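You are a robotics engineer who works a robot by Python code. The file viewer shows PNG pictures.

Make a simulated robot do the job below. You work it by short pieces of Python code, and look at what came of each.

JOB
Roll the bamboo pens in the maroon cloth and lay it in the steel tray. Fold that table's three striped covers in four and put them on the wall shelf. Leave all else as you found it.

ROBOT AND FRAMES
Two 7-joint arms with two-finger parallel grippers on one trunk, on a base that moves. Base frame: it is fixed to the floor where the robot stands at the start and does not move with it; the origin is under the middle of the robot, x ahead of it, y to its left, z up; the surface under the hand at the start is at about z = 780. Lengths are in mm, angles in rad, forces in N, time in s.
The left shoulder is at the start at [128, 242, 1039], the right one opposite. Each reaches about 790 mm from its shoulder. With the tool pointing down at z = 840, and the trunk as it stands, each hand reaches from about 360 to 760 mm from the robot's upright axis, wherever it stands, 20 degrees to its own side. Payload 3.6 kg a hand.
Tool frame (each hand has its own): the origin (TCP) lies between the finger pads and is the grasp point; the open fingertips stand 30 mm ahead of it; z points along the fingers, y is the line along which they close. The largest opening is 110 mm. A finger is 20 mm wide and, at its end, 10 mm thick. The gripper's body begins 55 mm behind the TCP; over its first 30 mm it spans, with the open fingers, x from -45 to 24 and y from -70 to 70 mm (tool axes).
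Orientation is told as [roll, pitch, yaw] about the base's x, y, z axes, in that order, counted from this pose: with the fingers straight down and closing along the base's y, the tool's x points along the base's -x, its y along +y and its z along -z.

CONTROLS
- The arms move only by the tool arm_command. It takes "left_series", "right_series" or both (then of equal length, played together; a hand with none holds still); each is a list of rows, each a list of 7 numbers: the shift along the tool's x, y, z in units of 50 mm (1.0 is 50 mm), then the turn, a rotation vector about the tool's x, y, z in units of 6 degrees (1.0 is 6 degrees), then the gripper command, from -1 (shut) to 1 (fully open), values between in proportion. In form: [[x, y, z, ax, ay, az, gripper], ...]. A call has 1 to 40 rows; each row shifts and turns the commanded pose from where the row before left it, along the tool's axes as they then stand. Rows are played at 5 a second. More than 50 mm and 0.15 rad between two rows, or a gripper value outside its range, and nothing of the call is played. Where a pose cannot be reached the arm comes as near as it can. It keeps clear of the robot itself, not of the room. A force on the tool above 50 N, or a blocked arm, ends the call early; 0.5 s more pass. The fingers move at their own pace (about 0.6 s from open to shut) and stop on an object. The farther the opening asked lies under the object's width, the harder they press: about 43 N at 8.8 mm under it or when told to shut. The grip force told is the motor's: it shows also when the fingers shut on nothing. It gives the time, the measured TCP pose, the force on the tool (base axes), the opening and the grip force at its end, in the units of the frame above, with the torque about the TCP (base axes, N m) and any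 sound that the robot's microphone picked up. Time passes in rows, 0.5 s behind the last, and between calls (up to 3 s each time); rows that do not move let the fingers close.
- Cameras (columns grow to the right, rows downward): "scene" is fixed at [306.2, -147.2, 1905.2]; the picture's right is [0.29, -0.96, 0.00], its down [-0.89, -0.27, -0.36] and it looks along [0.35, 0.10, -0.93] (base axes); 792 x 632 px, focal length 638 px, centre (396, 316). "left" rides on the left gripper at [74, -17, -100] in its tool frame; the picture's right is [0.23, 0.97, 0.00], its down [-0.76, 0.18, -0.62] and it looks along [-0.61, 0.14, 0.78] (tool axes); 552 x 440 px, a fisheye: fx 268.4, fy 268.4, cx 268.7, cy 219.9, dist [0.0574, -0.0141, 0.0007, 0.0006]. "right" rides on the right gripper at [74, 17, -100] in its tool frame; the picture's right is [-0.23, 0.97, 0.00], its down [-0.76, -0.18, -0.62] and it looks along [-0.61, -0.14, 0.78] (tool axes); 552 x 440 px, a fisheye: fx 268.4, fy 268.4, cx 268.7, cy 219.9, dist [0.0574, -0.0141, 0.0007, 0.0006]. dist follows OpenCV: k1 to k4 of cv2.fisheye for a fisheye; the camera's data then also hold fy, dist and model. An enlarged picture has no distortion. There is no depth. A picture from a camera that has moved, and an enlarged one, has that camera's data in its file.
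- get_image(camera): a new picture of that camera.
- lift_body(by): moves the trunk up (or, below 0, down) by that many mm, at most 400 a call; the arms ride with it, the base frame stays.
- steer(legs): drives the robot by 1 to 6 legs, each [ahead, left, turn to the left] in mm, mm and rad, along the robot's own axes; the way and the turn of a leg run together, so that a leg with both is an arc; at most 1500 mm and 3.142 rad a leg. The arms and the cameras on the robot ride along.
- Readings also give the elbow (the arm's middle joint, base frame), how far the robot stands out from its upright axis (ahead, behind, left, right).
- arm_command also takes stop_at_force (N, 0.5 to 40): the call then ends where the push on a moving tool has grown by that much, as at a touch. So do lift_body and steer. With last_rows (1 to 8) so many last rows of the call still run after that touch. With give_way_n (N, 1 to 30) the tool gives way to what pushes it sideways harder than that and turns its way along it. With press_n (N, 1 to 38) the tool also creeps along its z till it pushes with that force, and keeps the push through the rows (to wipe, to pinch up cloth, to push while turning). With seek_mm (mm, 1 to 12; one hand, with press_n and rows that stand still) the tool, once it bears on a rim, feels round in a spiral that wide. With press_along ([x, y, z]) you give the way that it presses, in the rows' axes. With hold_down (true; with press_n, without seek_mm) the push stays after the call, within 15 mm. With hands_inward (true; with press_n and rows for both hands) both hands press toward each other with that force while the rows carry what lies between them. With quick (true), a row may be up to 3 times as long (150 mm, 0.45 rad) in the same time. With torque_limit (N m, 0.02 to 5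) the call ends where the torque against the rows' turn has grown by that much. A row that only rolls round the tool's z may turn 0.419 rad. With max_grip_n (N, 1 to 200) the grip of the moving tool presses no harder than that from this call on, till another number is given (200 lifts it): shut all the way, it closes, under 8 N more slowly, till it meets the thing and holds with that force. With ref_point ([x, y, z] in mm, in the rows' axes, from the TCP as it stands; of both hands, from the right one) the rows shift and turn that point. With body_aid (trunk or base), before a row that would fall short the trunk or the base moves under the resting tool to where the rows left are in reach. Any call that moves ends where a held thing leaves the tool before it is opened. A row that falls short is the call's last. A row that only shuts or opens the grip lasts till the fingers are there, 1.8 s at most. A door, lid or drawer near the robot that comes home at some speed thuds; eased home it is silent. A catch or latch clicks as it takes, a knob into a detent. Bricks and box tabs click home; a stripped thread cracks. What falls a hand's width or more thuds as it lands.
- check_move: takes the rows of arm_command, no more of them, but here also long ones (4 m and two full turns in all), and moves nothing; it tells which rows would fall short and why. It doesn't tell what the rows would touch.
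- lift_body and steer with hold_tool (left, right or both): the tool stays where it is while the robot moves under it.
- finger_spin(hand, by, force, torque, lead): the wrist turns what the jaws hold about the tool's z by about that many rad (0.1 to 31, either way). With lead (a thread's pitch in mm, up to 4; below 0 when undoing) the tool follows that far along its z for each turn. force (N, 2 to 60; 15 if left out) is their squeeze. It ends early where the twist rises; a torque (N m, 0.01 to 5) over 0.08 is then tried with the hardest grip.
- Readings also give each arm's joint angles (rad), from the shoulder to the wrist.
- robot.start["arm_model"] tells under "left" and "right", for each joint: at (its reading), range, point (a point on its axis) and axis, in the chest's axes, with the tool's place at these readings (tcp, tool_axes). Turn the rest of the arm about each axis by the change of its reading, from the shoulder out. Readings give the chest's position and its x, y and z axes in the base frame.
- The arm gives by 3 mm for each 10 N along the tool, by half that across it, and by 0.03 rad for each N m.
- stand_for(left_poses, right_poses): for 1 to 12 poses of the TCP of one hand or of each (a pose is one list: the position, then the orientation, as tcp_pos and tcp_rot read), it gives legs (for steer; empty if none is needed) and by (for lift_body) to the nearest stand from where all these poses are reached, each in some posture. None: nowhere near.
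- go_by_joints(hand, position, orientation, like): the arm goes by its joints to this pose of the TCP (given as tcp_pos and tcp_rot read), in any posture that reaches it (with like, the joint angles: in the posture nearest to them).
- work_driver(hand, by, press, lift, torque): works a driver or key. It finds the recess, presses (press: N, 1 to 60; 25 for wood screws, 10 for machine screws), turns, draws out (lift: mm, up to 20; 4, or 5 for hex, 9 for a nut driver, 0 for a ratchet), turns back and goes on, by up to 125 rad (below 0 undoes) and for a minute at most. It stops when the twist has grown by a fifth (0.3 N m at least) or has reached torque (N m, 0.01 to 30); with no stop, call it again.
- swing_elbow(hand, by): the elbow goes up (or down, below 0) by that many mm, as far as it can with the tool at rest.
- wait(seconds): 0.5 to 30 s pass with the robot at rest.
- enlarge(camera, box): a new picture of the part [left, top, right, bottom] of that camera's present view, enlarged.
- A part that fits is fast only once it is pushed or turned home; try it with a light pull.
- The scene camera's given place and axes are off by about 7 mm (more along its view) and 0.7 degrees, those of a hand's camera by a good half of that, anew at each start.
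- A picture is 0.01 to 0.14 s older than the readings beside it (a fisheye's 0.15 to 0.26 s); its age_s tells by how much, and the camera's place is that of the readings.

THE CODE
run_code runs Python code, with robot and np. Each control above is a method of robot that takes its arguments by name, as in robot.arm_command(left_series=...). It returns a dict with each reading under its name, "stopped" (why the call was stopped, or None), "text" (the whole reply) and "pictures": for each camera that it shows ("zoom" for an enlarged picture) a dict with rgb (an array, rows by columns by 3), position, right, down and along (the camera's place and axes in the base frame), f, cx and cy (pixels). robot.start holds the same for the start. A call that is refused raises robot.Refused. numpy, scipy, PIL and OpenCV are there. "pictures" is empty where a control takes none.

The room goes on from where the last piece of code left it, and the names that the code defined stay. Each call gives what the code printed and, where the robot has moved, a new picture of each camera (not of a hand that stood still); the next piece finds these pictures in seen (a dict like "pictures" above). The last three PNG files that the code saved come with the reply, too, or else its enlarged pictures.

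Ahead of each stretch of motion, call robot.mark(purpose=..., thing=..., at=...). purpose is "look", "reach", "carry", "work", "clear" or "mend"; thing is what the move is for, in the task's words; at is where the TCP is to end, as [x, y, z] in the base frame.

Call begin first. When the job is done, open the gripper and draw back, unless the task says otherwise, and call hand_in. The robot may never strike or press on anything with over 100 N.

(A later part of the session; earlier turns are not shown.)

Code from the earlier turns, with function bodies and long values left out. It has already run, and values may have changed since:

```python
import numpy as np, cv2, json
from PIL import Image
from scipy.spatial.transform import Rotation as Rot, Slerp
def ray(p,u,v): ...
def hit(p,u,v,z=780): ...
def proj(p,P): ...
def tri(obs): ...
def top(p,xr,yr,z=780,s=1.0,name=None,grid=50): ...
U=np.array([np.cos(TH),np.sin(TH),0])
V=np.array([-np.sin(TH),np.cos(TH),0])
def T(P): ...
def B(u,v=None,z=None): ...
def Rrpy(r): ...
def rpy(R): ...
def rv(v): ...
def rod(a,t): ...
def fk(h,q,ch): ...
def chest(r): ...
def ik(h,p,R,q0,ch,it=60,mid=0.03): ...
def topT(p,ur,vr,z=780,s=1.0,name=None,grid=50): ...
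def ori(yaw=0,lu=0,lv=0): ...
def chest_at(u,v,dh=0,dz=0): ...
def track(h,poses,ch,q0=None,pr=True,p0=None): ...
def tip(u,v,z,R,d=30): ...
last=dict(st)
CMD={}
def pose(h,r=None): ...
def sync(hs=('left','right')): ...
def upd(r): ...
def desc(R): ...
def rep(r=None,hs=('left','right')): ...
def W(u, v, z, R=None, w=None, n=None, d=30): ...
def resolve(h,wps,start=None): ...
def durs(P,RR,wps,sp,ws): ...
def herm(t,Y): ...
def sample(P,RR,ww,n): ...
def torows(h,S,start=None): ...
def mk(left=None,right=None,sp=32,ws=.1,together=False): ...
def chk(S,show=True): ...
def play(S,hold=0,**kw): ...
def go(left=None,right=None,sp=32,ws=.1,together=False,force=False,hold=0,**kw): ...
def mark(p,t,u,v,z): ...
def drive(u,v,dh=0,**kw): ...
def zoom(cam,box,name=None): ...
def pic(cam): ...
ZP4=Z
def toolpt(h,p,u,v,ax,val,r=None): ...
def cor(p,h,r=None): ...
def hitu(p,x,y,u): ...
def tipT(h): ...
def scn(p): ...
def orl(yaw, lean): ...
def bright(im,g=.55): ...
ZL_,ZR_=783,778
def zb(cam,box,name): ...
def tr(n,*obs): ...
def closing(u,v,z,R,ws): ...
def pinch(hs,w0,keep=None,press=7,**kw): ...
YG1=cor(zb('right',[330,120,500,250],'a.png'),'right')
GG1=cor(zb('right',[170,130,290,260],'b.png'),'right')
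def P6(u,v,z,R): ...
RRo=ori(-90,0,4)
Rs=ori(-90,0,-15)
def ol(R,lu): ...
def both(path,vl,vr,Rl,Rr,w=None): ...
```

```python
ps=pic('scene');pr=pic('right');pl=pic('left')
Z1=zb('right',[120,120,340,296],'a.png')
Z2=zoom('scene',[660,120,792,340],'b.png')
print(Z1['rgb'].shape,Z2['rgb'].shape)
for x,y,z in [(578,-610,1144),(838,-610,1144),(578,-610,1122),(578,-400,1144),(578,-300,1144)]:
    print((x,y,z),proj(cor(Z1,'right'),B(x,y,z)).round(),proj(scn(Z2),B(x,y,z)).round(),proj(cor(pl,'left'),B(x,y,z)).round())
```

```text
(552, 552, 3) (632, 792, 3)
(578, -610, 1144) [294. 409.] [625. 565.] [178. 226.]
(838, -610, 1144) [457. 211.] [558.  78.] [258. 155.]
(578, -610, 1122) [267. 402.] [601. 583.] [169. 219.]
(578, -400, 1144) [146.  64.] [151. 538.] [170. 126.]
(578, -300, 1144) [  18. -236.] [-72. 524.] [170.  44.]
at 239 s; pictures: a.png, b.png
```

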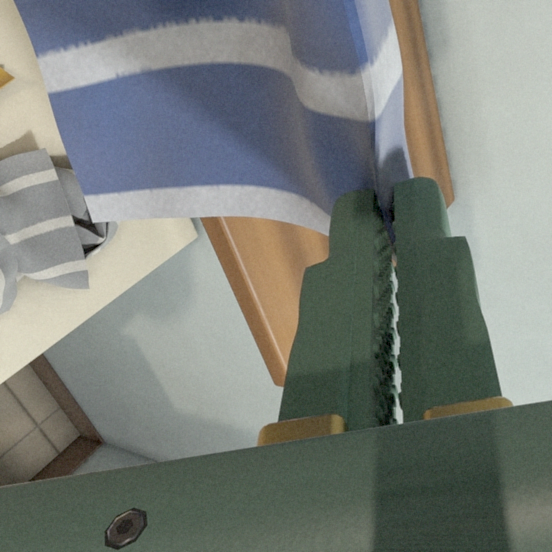

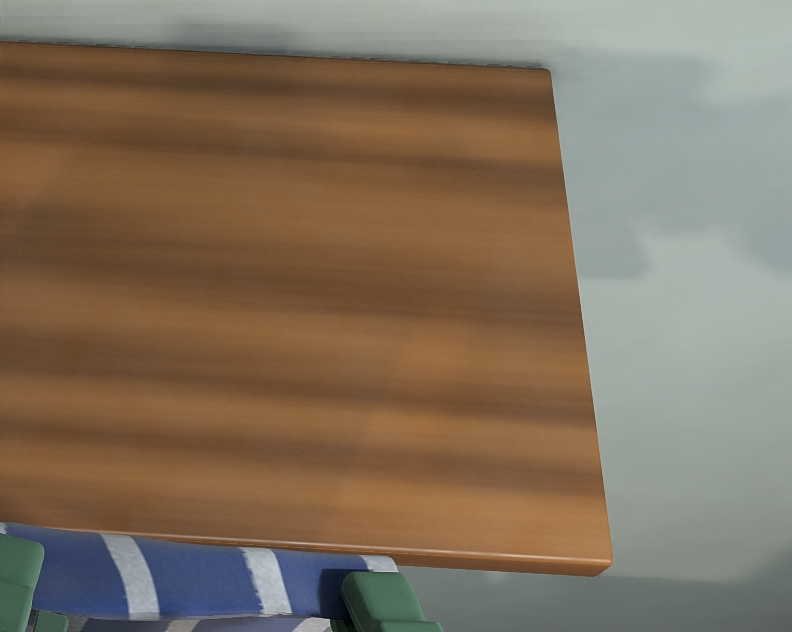

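```python
a=cor(Z1,'right');b=scn(Z2)
tr('back right top',(a,454,203),(b,551,70))
tr('front right bottom',(a,276,386),(b,597,576))
for u in (505,515,525): print(hitu(a,92,222,u).round(), hitu(cor(pl,'left'),147,203,u).round(),hitu(cor(pl,'left'),186,16,u).round())
tr('corner',(a,92,222),(cor(pl,'left'),146,204))
print(last['trunk travel left (down, up)'],last['stands out'])
```

```text
back right top [ 848.5 -609.2 1136.8] [1.7 1.7]
front right bottom [ 581.2 -602.4 1129. ] [3.9 3.9]
[ 505. -436. 1172.] [ 505. -449. 1177.] [ 505. -244. 1238.]
[ 515. -443. 1153.] [ 515. -471. 1162.] [ 515. -247. 1228.]
[ 525. -449. 1135.] [ 525. -493. 1146.] [ 525. -250. 1218.]
corner [ 494.8 -429.6 1190.8] [0.2 0.2]
[-157.0, 606.0] [600.0, 330.0, 340.0, 430.0]
at 239 s; pictures: none, as the robot has not moved
```

```python
mark('carry','blue striped cover',590,-380,1318)
drive(25,-330)
zoom('scene',[330,120,792,480],'a.png');
print(T([last['robot x, y, heading'][0],last['robot x, y, heading'][1],0]))
```

```text
t 241.6 stopped None base [102.3, -312.9, 0.23] chest [ 138. -326. 1044.]
  left tcp [ 596.2 -310.7 1323.8] tip [ 621.6 -318.6 1309.9] ori [-99.6  59.7 -18.6] dcmd [0. 0. 0.] w 3.1 gf 43.1 F [-0.3 -0.2  0.3] elb [ 417.  -56. 1208.] q [ 2.4   0.16 -0.92  1.39  1.78 -2.12  0.1 ]
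  right tcp [ 594.8 -442.2 1317.8] tip [ 621.1 -440.2 1303.6] ori [-87.6  61.6   4.9] dcmd [0. 0. 0.] w 3.4 gf 10.3 F [-0.5  0.2  0.1] elb [ 345. -689. 1258.] q [ 2.73  0.49 -1.45  1.54 -2.32  1.85 -1.12]
[  29.29 -327.89    0.  ]
at 242 s; pictures: scene, right, left, a.png
```

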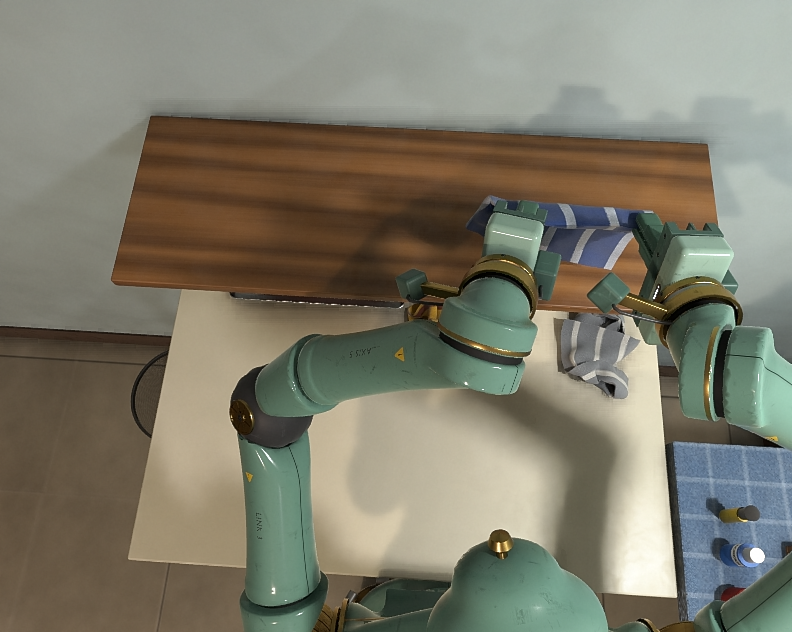

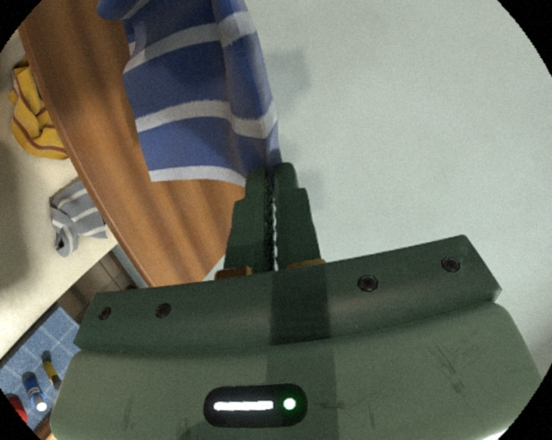

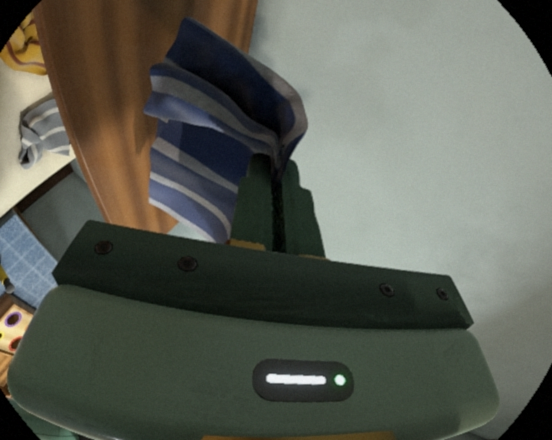

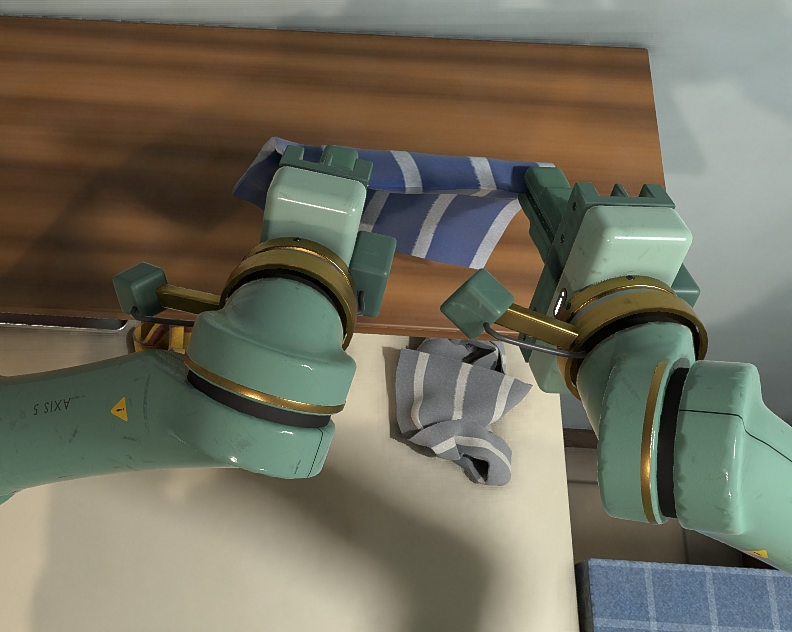

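```python
mark('carry','blue striped cover',600,-450,1182)
path=[(768,1283,64),(760,1255,62),(722,1225,60),(680,1192,58),(632,1167,56)]
A=both(path,-389,-511,Rs,RRo)
for h in A:
    for i,n in zip(range(1,5),(2,3,3,3)): A[h][i]['n']=n
S=mk(**A,together=True);print(chk(S))
if chk(S,False): play(S)
zoom('scene',[430,120,792,400],'a.png');zb('left',[60,0,480,340],'b.png');zb('right',[60,0,480,340],'c.png');
```

```text
check 18 rows: every row is in reach
True
t 246.4 stopped None base [102.4, -312.9, 0.23] chest [ 138. -326. 1044.]
  left tcp [ 608.3 -381.1 1187.3] tip [ 632.3 -388.7 1171.1] ori [-98.   54.6 -17.3] dcmd [ 0.3  0.1 -0.9] w 3.1 gf 42.6 F [ 0.2 -1.4  0.4] elb [ 452.  -86. 1139.] q [ 2.16  0.07 -1.04  1.58  1.63 -2.08  0.33]
  right tcp [ 607.2 -513.9 1182.9] tip [ 632.1 -511.7 1166.3] ori [-87.6  56.2   4.9] dcmd [-0.  -0.8 -0.8] w 3.4 gf 10.3 F [-0.5  0.9  0.3] elb [ 347. -775. 1177.] q [ 2.5   0.82 -1.46  1.95 -2.37  1.75 -0.99]
at 246 s; pictures: scene, right, left, a.png, b.png, c.png
```

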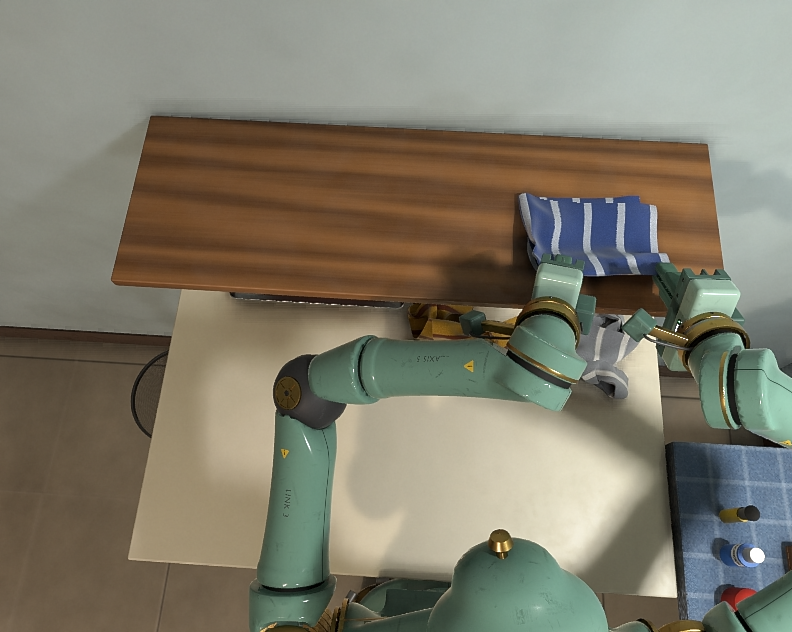

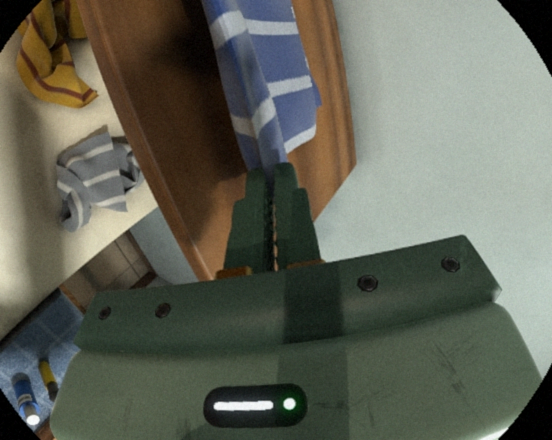

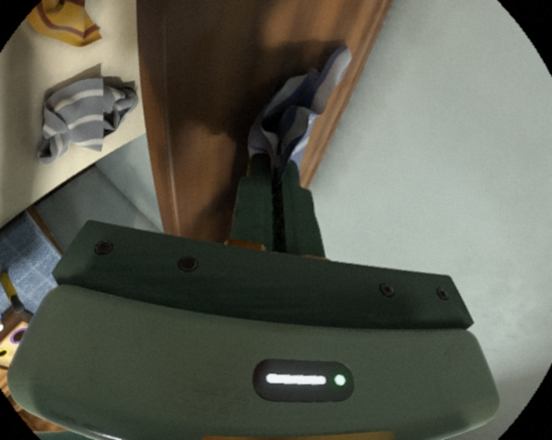

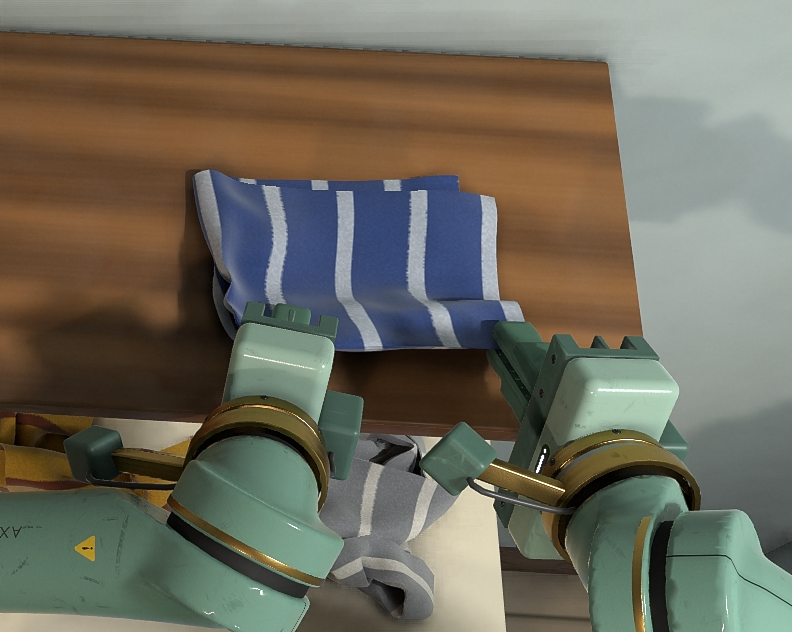

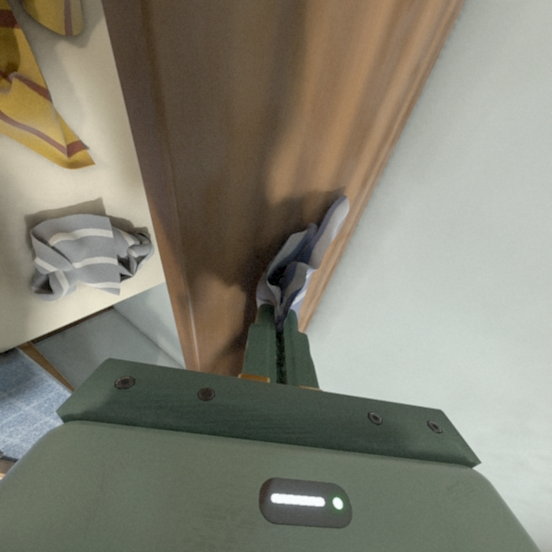

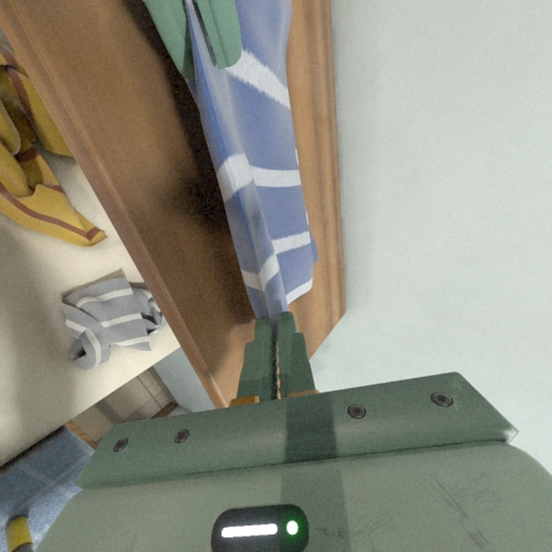

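```python
Za=zoom('scene',[430,120,792,400]);Zc=zoom('right',[60,0,480,340]);Zb=zoom('left',[60,0,480,340])
a2=cor(Zc,'right')
tr('back right',(a2,346,314),(scn(Za),608,63))
tr('back right hh',(a2,346,314),(a,454,203))
tr('packet corner',(a2,317,258),(scn(Za),458,177))
tr('packet left far corner',(cor(Zb,'left'),345,196),(scn(Za),197,171))
# scene offset check with right fingertip
p,R=pose('right');print(proj(scn(Za),p+30*R[:,2]),proj(scn(Za),p-55*R[:,2]))
```

```text
back right [ 851.9 -610.6 1132.5] [2.4 2.4]
back right hh [ 868.3 -617.  1126.4] [0.8 0.8]
packet corner [ 749.1 -498.1 1143.5] [4.4 4.4]
packet left far corner [ 742.8 -336.8 1145.4] [1.2 1.2]
[501.95 330.53] [558.61 411.96]
at 246 s; pictures: 384_zoom.png, 385_zoom.png, 386_zoom.png
```

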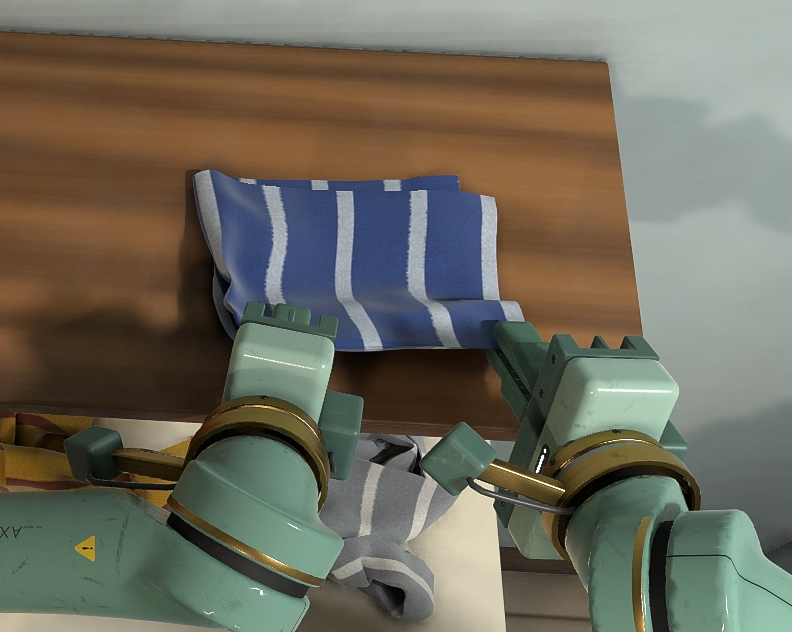

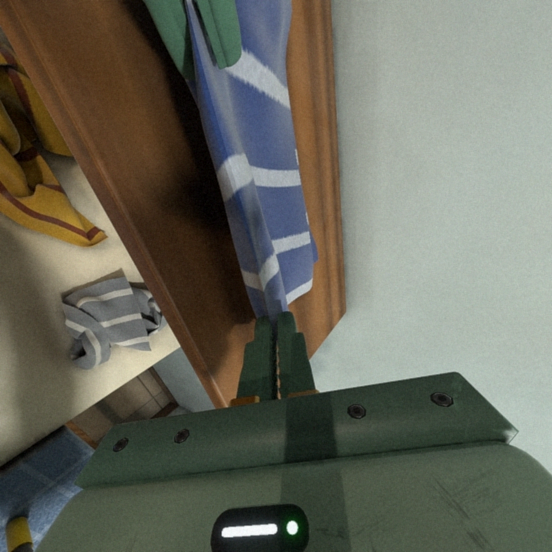

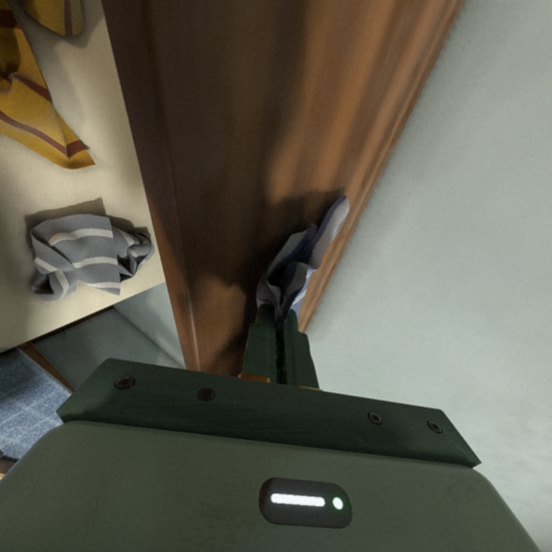

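```python
A=both([(620,1156,54),(614,1140,52)],-389,-511,Rs,RRo)
for h in A: A[h][0]['n']=2;A[h][1]['n']=4
r=go(**A,together=True,stop_at_force=3)
zoom('scene',[430,120,792,400],'a.png');
```

```text
t 248.1 stopped stopped in row 5 (left hand): the force on the tool changed by as much as was asked; the commanded pose now lies on the row's line, as far along as the tool got base [102.4, -312.9, 0.23] chest [ 138. -326. 1044.]
  left tcp [ 594.1 -380.7 1174. ] tip [ 617.3 -388.4 1156.6] ori [-97.5  51.7 -17.2] dcmd [ 2.9  0.5 11.2] w 3.1 gf 42.4 F [ 0.4 -0.8  3.1] elb [ 451.  -80. 1141.] q [ 2.17  0.09 -1.07  1.63  1.72 -2.11  0.41]
  right tcp [ 592.7 -513.2 1167.7] tip [ 616.6 -511.1 1149.7] ori [-87.8  53.    4.7] dcmd [ 2.2 -0.1  9.3] w 3.4 gf 9.7 F [1.2 0.7 2.9] elb [ 345. -777. 1175.] q [ 2.5   0.83 -1.46  1.99 -2.34  1.79 -0.98]
t: 248.1
left_tcp_pos: [664.5, -237.3, 1174.0]
left_tcp_rot: [0.943, -0.155, -1.554]
left_wrist_force: [0.6, -0.7, 3.1]
left_moment: [0.05, -0.02, 0.02]
left_width: 3.1
left_gripper_force: 42.4
left_joint angles: [2.169, 0.089, -1.068, 1.628, 1.716, -2.108, 0.408]
left_elbow: [457.9, 23.1, 1141.0]
right_tcp_pos: [692.9, -366.7, 1167.7]
right_tcp_rot: [0.928, 0.04, -1.286]
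right_wrist_force: [1.0, 1.0, 2.9]
right_moment: [0.0, -0.11, 0.01]
right_width: 3.4
right_gripper_force: 9.7
right_joint angles: [2.501, 0.833, -1.461, 1.991, -2.337, 1.792, -0.983]
right_elbow: [510.8, -680.0, 1175.0]
left joints allow a turn about the tool's z of: [3.491, -2.618]
right joints allow a turn about the tool's z of: [4.363, -2.094]
trunk travel left (down, up): [-157.0, 606.0]
robot x, y, heading: [102.4, -312.9, 0.23]
stands out: [600.0, 320.0, 310.0, 520.0]
chest position: [207.9, -286.3, 1043.7]
chest axes: [[0.9274, 0.2178, -0.3041], [-0.2286, 0.9735, 0.0], [0.296, 0.0695, 0.9527]]
stopped in row 5 (left hand): the force on the tool changed by as much as was asked; the commanded pose now lies on the row's line, as far along as the tool got
at 248 s; pictures: scene, right, left, a.png
```

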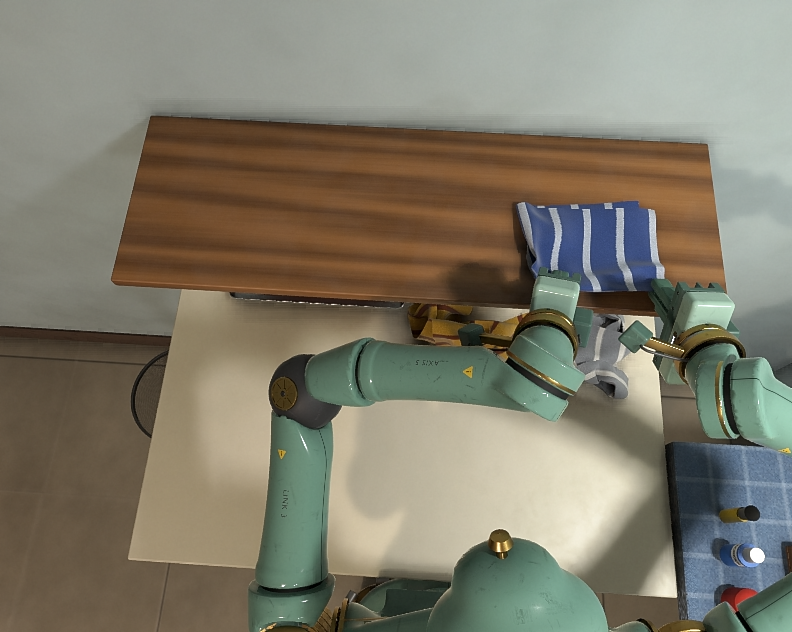

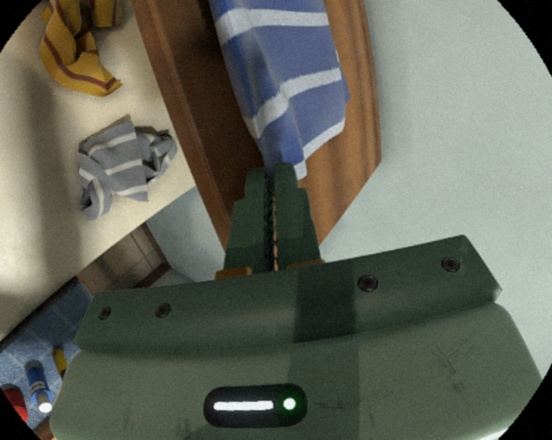

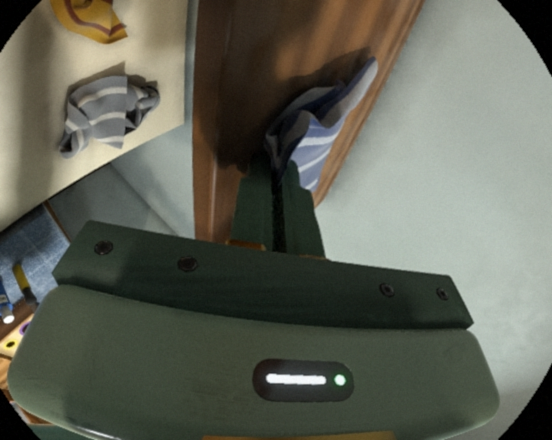

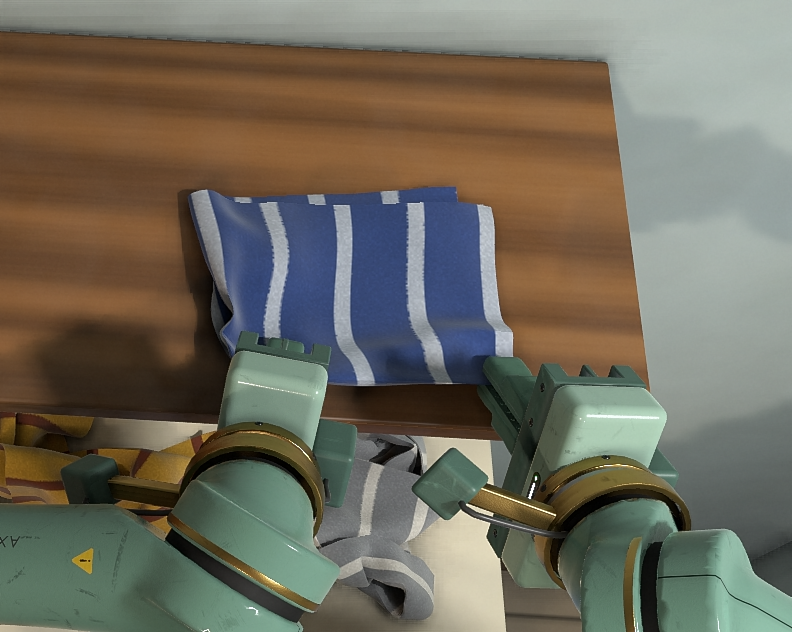

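```python
mark('clear','blue striped cover',510,-450,1225)
def rel(v,R,z0):
    return [W(616,v,z0+4,ol(R,52),w=12,n=1),W(615,v,z0+7,ol(R,52),w=18,n=2),W(596,v,z0+12,ol(R,52),w=18,n=2),W(535,v,z0+55,ol(R,52),w=30,n=3)]
go(left=rel(-388.5,Rs,1156.6),right=rel(-511,RRo,1149.7),together=True)
zoom('scene',[470,160,720,340],'a.png');zb('left',[60,0,480,340],'b.png');zb('right',[60,0,480,340],'c.png');
```

```text
t 250.2 stopped None base [102.4, -312.9, 0.23] chest [ 138. -326. 1044.]
  left tcp [ 512.8 -380.8 1229.7] tip [ 535.5 -388.8 1211.8] ori [-97.5  50.3 -17.6] dcmd [ 0.6 -0.1  0.3] w 30.0 gf 0.0 F [-0.2 -0.3  0.6] elb [ 415.  -76. 1214.] q [ 2.43  0.1  -1.08  1.67  2.05 -2.2   0.61]
  right tcp [ 512.  -512.9 1223. ] tip [ 535.5 -510.8 1204.4] ori [-88.2  51.6   4.7] dcmd [ 0.6  0.2 -0.1] w 29.6 gf 0.0 F [-0.4  0.2  0. ] elb [ 310. -780. 1211.] q [ 2.71  0.84 -1.4   2.02 -2.2   2.01 -1.05]
at 250 s; pictures: scene, right, left, a.png, b.png, c.png
```

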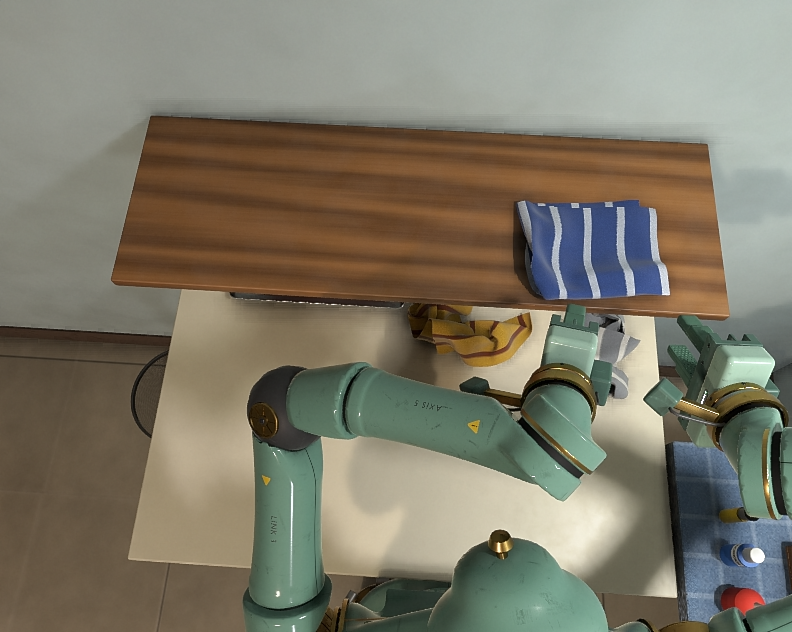

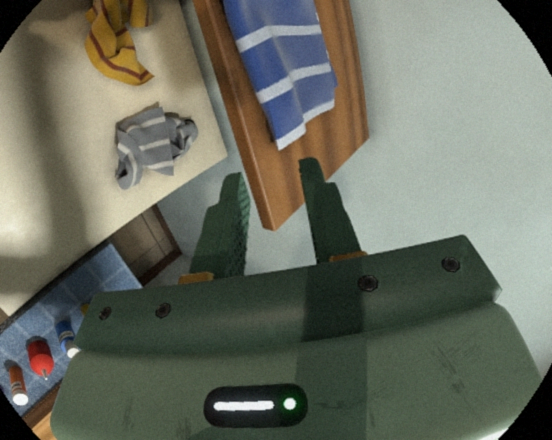

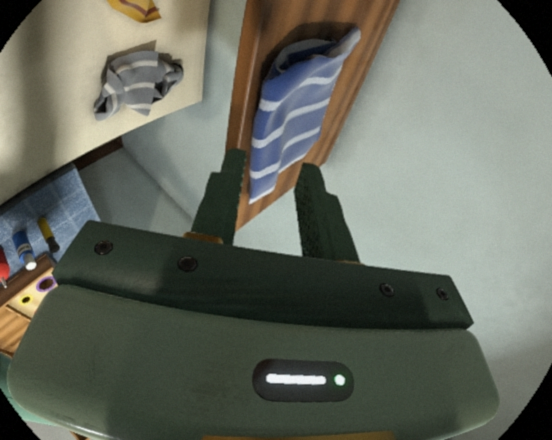

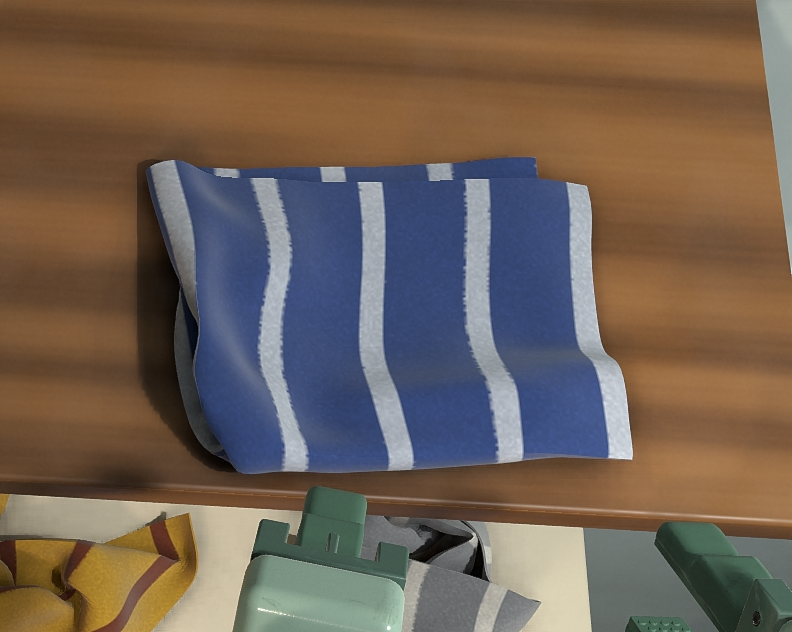

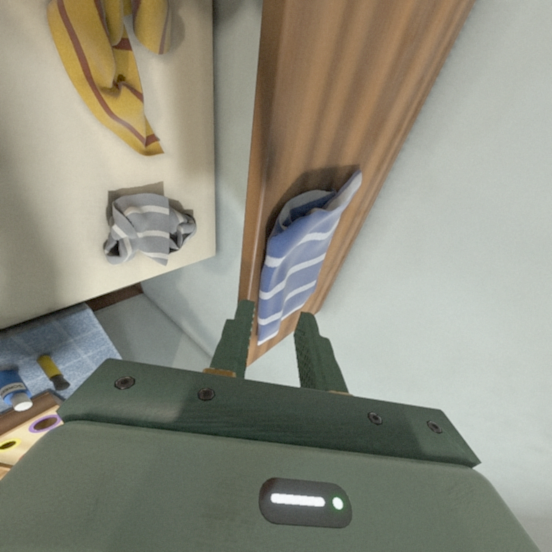

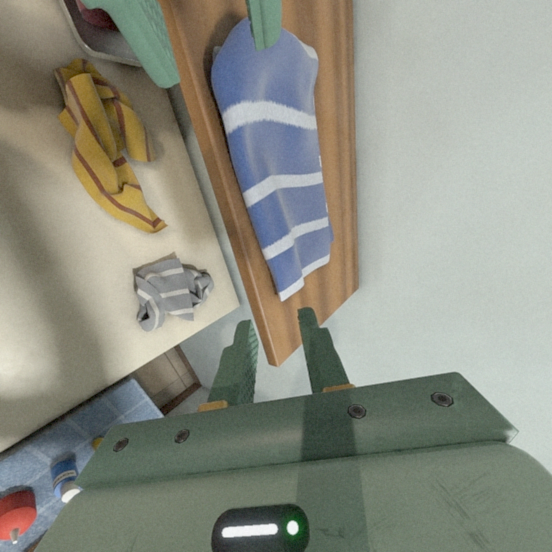

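```python
Za=zoom('scene',[470,160,720,340]);Zb=zb('left',[220,10,400,210],'b.png');Zc=zb('right',[200,0,380,160],'c.png')
topT(scn(Za),(560,780),(-570,-300),z=1145,s=3,name='a.png',grid=25);
```

```text
at 250 s; pictures: b.png, c.png, a.png
```

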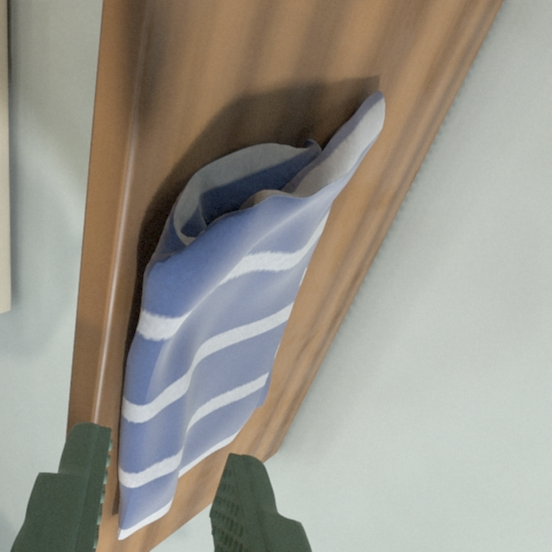

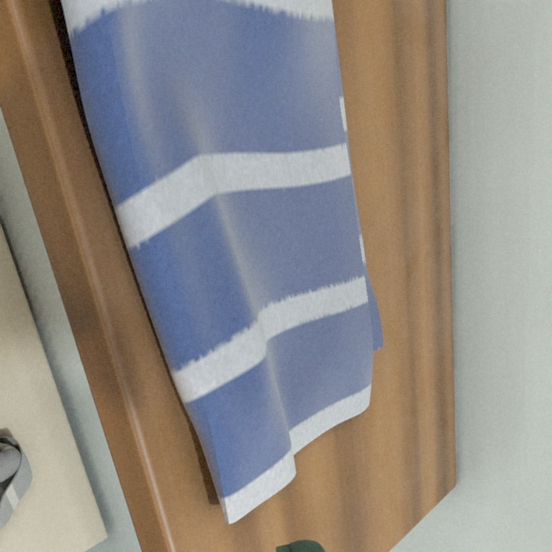

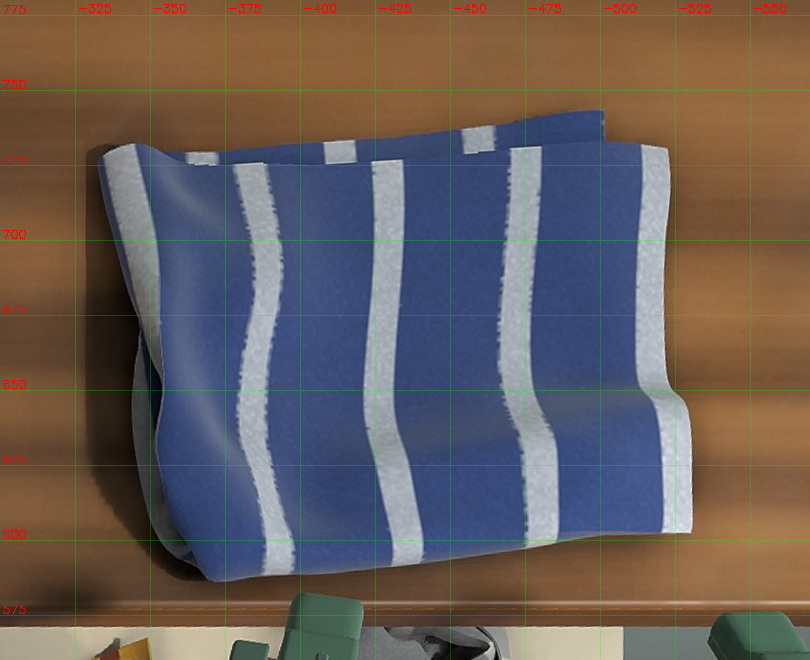

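```python
s_=scn(Za);b_=cor(Zb,'left');c_=cor(Zc,'right')
tr('far-left corner',(s_,165,161),(b_,380,95))
tr('puff top',(s_,198,318),(b_,280,195))
tr('puff top2',(s_,196,370),(b_,225,218))
tr('spine left end',(s_,238,470),(b_,148,268))
tr('stripe1 spine',(s_,296,470),(b_,139,323))
tr('spine right end',(s_,632,459),(c_,229,523))
tr('spine right end',(s_,632,459),(b_,119,540))
tr('top far right',(s_,589,185),(c_,369,405))
tr('lower far right',(s_,536,158),(c_,383,346))
for xy in [(128,130),(112,300),(98,420)]: print(T(hit(b_,*xy,z=1143)).round())
```

```text
far-left corner [ 730.9 -336.9 1145.9] [3.7 3.7]
puff top [ 648.  -353.1 1159. ] [2.1 2.1]
puff top2 [ 625.1 -356.2 1154.2] [5.6 5.6]
spine left end [ 581.7 -367.5 1157.2] [1. 1.]
stripe1 spine [ 585.1 -390.  1154.9] [0.5 0.5]
spine right end [ 596.8 -521.4 1157.6] [3.1 3.1]
spine right end [ 598.7 -522.6 1159.5] [2.9 2.9]
top far right [ 733.1 -521.4 1140.5] [3.6 3.6]
lower far right [ 741.9 -497.9 1145.3] [3.3 3.3]
[ 579. -337. 1143.]
[ 583. -387. 1143.]
[ 587. -442. 1143.]
at 250 s; pictures: none, as the robot has not moved
```

```python
G1=zb('left',[85,35,195,135],'a.png');G2=zb('right',[100,90,210,200],'b.png');Y2=zb('right',[60,0,180,100],'c.png')
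```

```text
at 250 s; pictures: a.png, b.png, c.png
```

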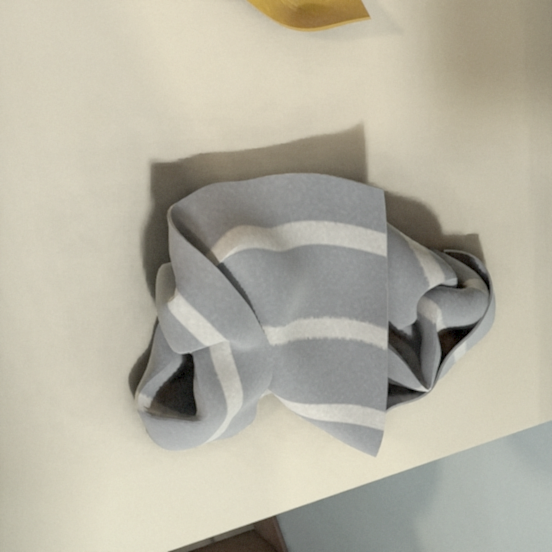

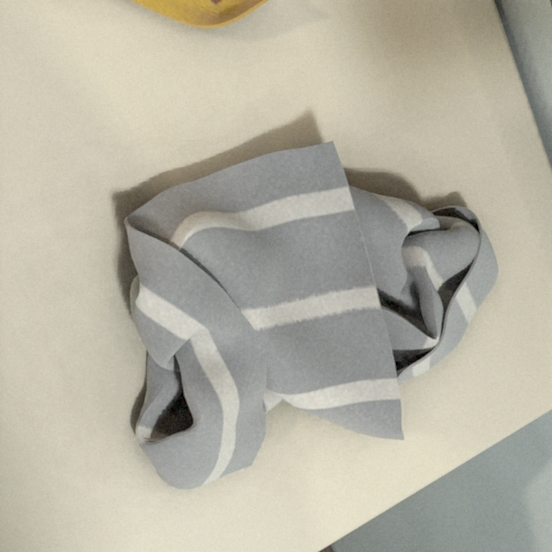

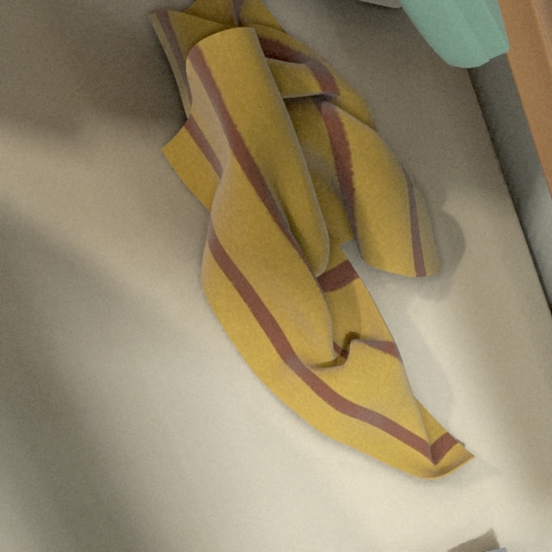

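```python
g1=cor(G1,'left');g2=cor(G2,'right')
tr('A',(g1,385,192),(g2,333,142))
tr('s1 edge',(g1,386,243),(g2,351,197))
tr('foldtip',(g1,377,456),(g2,403,438))
tr('curl',(g1,170,212),(g2,127,222))
tr('edge end',(g1,272,345),(g2,257,333))
tr('x',(g1,200,347),(g2,188,340))
for n in ['GG1','YG1','ZP4','ZL']:
    Z=globals()[n];print(n,T(np.array(Z['position'])).round(),Z['rgb'].shape)
Image.fromarray(bright(GG1['rgb'],.7)).save('a.png');Image.fromarray(bright(YG1['rgb'],.7)).save('b.png')
Image.fromarray(bright(ZP4['rgb'],.7)).save('c.png')
```

```text
A [ 686.4 -476.8  826.3] [2. 2.]
s1 edge [ 684.7 -499.9  823.5] [1.9 1.9]
foldtip [ 655.2 -606.5  828.7] [2.8 2.8]
curl [ 594.3 -480.7  813.3] [1.5 1.5]
edge end [ 616.  -536.   824.9] [2. 2.]
x [ 583.9 -526.4  832.2] [0.5 0.5]
GG1 [ 441. -472. 1077.] (552, 552, 3)
YG1 [ 441. -472. 1077.] (552, 552, 3)
ZP4 [ 577. -238.  952.] (552, 552, 3)
ZL [ 420.   45. 1112.] (552, 552, 3)
at 250 s; pictures: a.png, b.png, c.png
```

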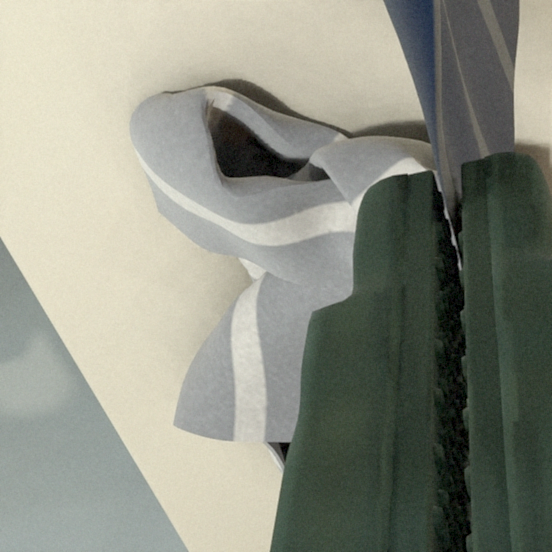

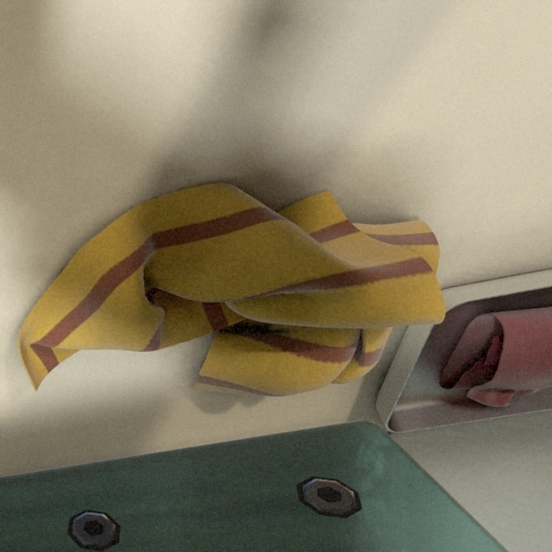

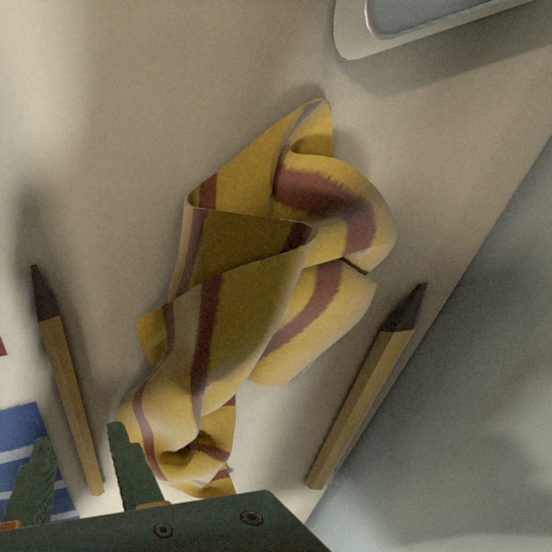

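```python
def handpts(h,w=30):
    P=[]
    for z in (30,15,0,-20,-40,-55):
        t=10 if z>=15 else (15 if z>-25 else 22)
        for x in (-10,10):
            for y in (w/2,w/2+t,-w/2,-w/2-t): P.append((x,y,z))
    for z in (-55,-75,-95,-120):
        for x in (-24,0,24):
            for y in (-60,-30,0,30,60): P.append((x,y,z))
        for y in (-25,25): P.append((-45,y,z))
    cy=-17 if h=='left' else 17
    for dx in (-20,0,28):
        for dy in (-20,20):
            for dz in (-30,12): P.append((74+dx,cy+dy,-100+dz))
    for z in (-130,-160,-190,-220,-240):
        for a in np.arange(0,6.28,.6): P.append((50*np.cos(a),50*np.sin(a),z))
    return np.array(P,float)
Tm=np.stack([U,V,[0,0,1]])
def clr(S,other=True):
    from scipy.spatial import cKDTree
    L=len(next(iter(S.values())));out={}
    def pts(h,i):
        p,R,w=(S[h][i] if h in S else (*pose(h),last[h+'_width']))[:3]
        return (p+handpts(h,w)@R.T)@Tm.T
    for i in range(L):
        Q={h:pts(h,i) for h in ('left','right')}
        for h in S:
            q=Q[h];d=np.linalg.norm(np.maximum(0,np.maximum([576,-612,1120]-q,q-[850,190,1144])),axis=1).min()
            for k,val in ((h+' shelf',d),(h+' z',q[:,2].min()),(h+' wall',836-q[:,0].max())):
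                if k not in out or val<out[k][0]: out[k]=(round(float(val)),i)
        d=cKDTree(Q['left']).query(Q['right'])[0].min()
        if 'hands' not in out or d<out['hands'][0]: out['hands']=(round(float(d)),i)
    print('clear',out);return out
RA=ori(-180,0,-52)
from scipy.spatial.transform import Slerp
def mid(R1,R2,t): return Slerp([0,1],Rot.from_matrix([R1,R2]))(t).as_matrix()
Rc=CMD['left'][1]
wl=[W(505,-345,1070,mid(Rc,RA,.25),w=34),W(535,-350,925,mid(Rc,RA,.65),w=36),W(665,-440,862,RA,w=36)]
S=mk(left=wl,sp=36,ws=.12);chk(S);clr(S)
track('left',[(s[0],s[1]) for s in S['left'][2::4]]+[tip(670,-499,816,RA)],chest(last),last['left_joint angles']);
```

```text
check 17 rows: every row is in reach
clear {'left shelf': (37, 13), 'left z': (840, 16), 'left wall': (69, 16), 'hands': (24, 0)}
left [ 498. -358. 1178.] q [ 2.29  0.22 -1.06  1.95  1.99 -2.15  0.61] err 0 0.00 w0 elb [ 434.  -39. 1175.] wr [ 359. -294. 1290.]
left [ 488. -328. 1058.] q [ 1.79  0.39 -0.95  2.33  1.71 -2.    0.25] err 0 0.00 w0 elb [ 453.   14. 1029.] wr [ 372. -226. 1169.]
left [ 525. -328.  943.] q [ 1.24  0.45 -0.79  2.21  1.53 -1.6  -0.8 ] err 0 0.00 w0 elb [400.  34. 880.] wr [ 460. -189. 1055.]
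left [ 634. -395.  890.] q [ 1.32  0.14 -0.78  1.41  1.79 -1.53 -1.7 ] err 0 0.00 w0 elb [431. -60. 890.] wr [ 622. -245. 1006.]
left [ 670. -475.  834.] q [ 1.41 -0.18 -0.77  0.81  1.74 -1.42 -2.13] err 0 0.00 w0 elb [ 436. -159.  919.] wr [ 670. -326.  952.]
at 250 s; pictures: scene
```

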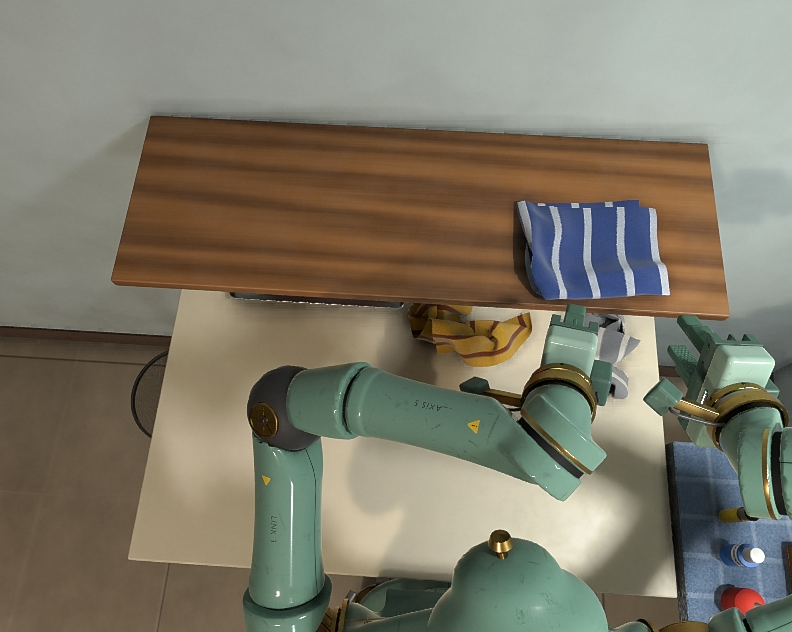

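```python
mark('reach','grey striped cover',670,-475,834)
wl=[W(505,-345,1070,mid(Rc,RA,.25),w=34),W(535,-350,915,mid(Rc,RA,.65),w=36),W(665,-440,862,RA,w=36)]
S=mk(left=wl,sp=36,ws=.12);clr(S)
if chk(S): play(S)
L1=zb('left',[130,0,450,260],'a.png');R1=zb('right',[80,70,230,210],'b.png')
```

```text
clear {'left shelf': (41, 13), 'left z': (840, 16), 'left wall': (69, 16), 'hands': (24, 0)}
check 17 rows: every row is in reach
t 254.1 stopped None base [102.3, -312.9, 0.23] chest [ 138. -326. 1044.]
  left tcp [ 663.6 -417.6  879.3] tip [ 663.4 -441.3  860.9] ori [-179.8   -0.4  -52.2] dcmd [-1.4 -1.2 -1.2] w 37.0 gf 0.0 F [-0.5  0.   0.7] elb [ 442. -102.  912.] q [ 1.4   0.   -0.75  1.1   1.85 -1.57 -1.92]
at 254 s; pictures: scene, left, a.png, b.png
```

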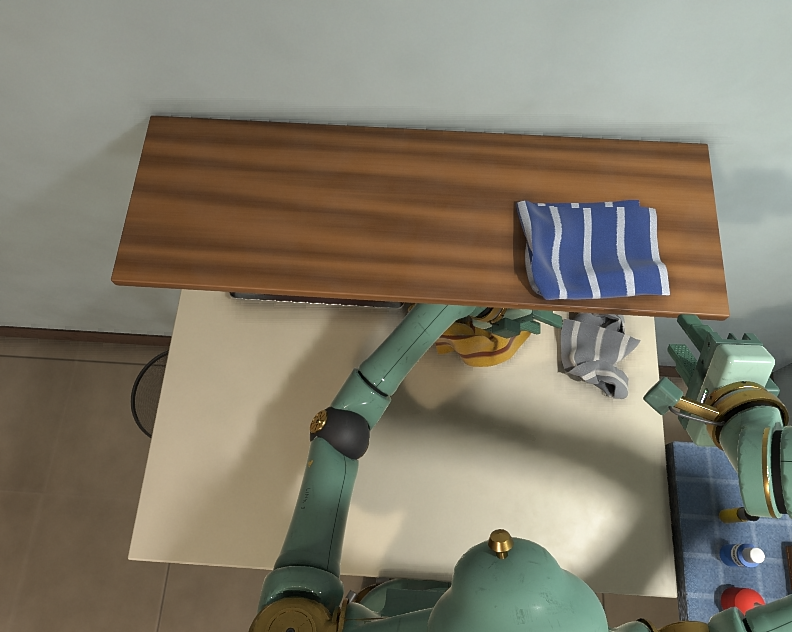

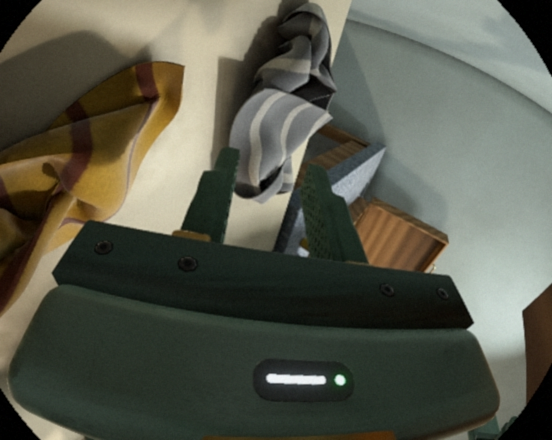

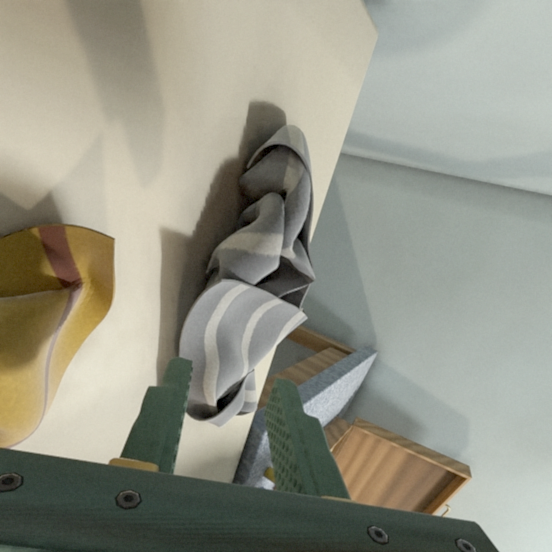

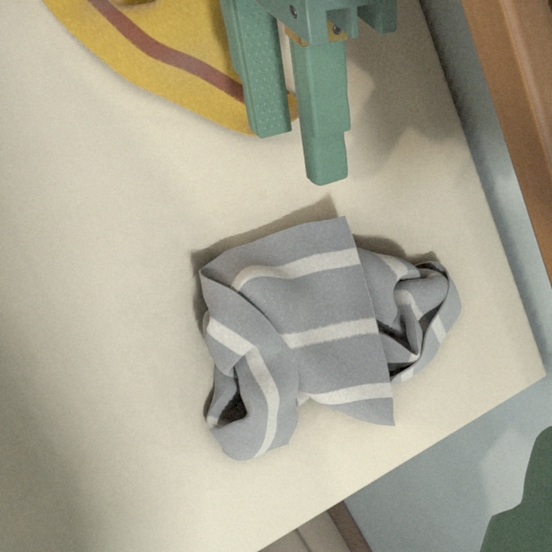

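```python
L2=zb('left',[210,60,350,200],'a.png');S2=zoom('scene',[520,295,652,400],'b.png')
r1=cor(R1,'right');l1=cor(L1,'left')
tr('A',(l1,206,289),(r1,344,216))
tr('foldtip',(l1,306,318),(r1,394,426))
tr('s1',(l1,241,285),(r1,358,256))
tr('curl',(l1,188,412),(r1,199,271))
p,R=pose('left')
print('upper tip',proj(r1,p+R@[0,23.5,30]),proj(r1,p+R@[0,-23.5,30]),proj(scn(S2),p+R@[0,23.5,30]),proj(scn(S2),p+R@[0,-23.5,30]))
```

```text
A [ 691.8 -475.9  809.9] [2.7 2.7]
foldtip [ 661.6 -612.4  816.4] [2.1 2.1]
s1 [ 691.6 -502.2  811.9] [0.9 0.9]
curl [ 599.2 -482.2  804.7] [2.7 2.7]
upper tip [338.06 180.24] [281.73 131.91] [245.1  154.11] [117.16 193.87]
at 254 s; pictures: a.png, b.png
```

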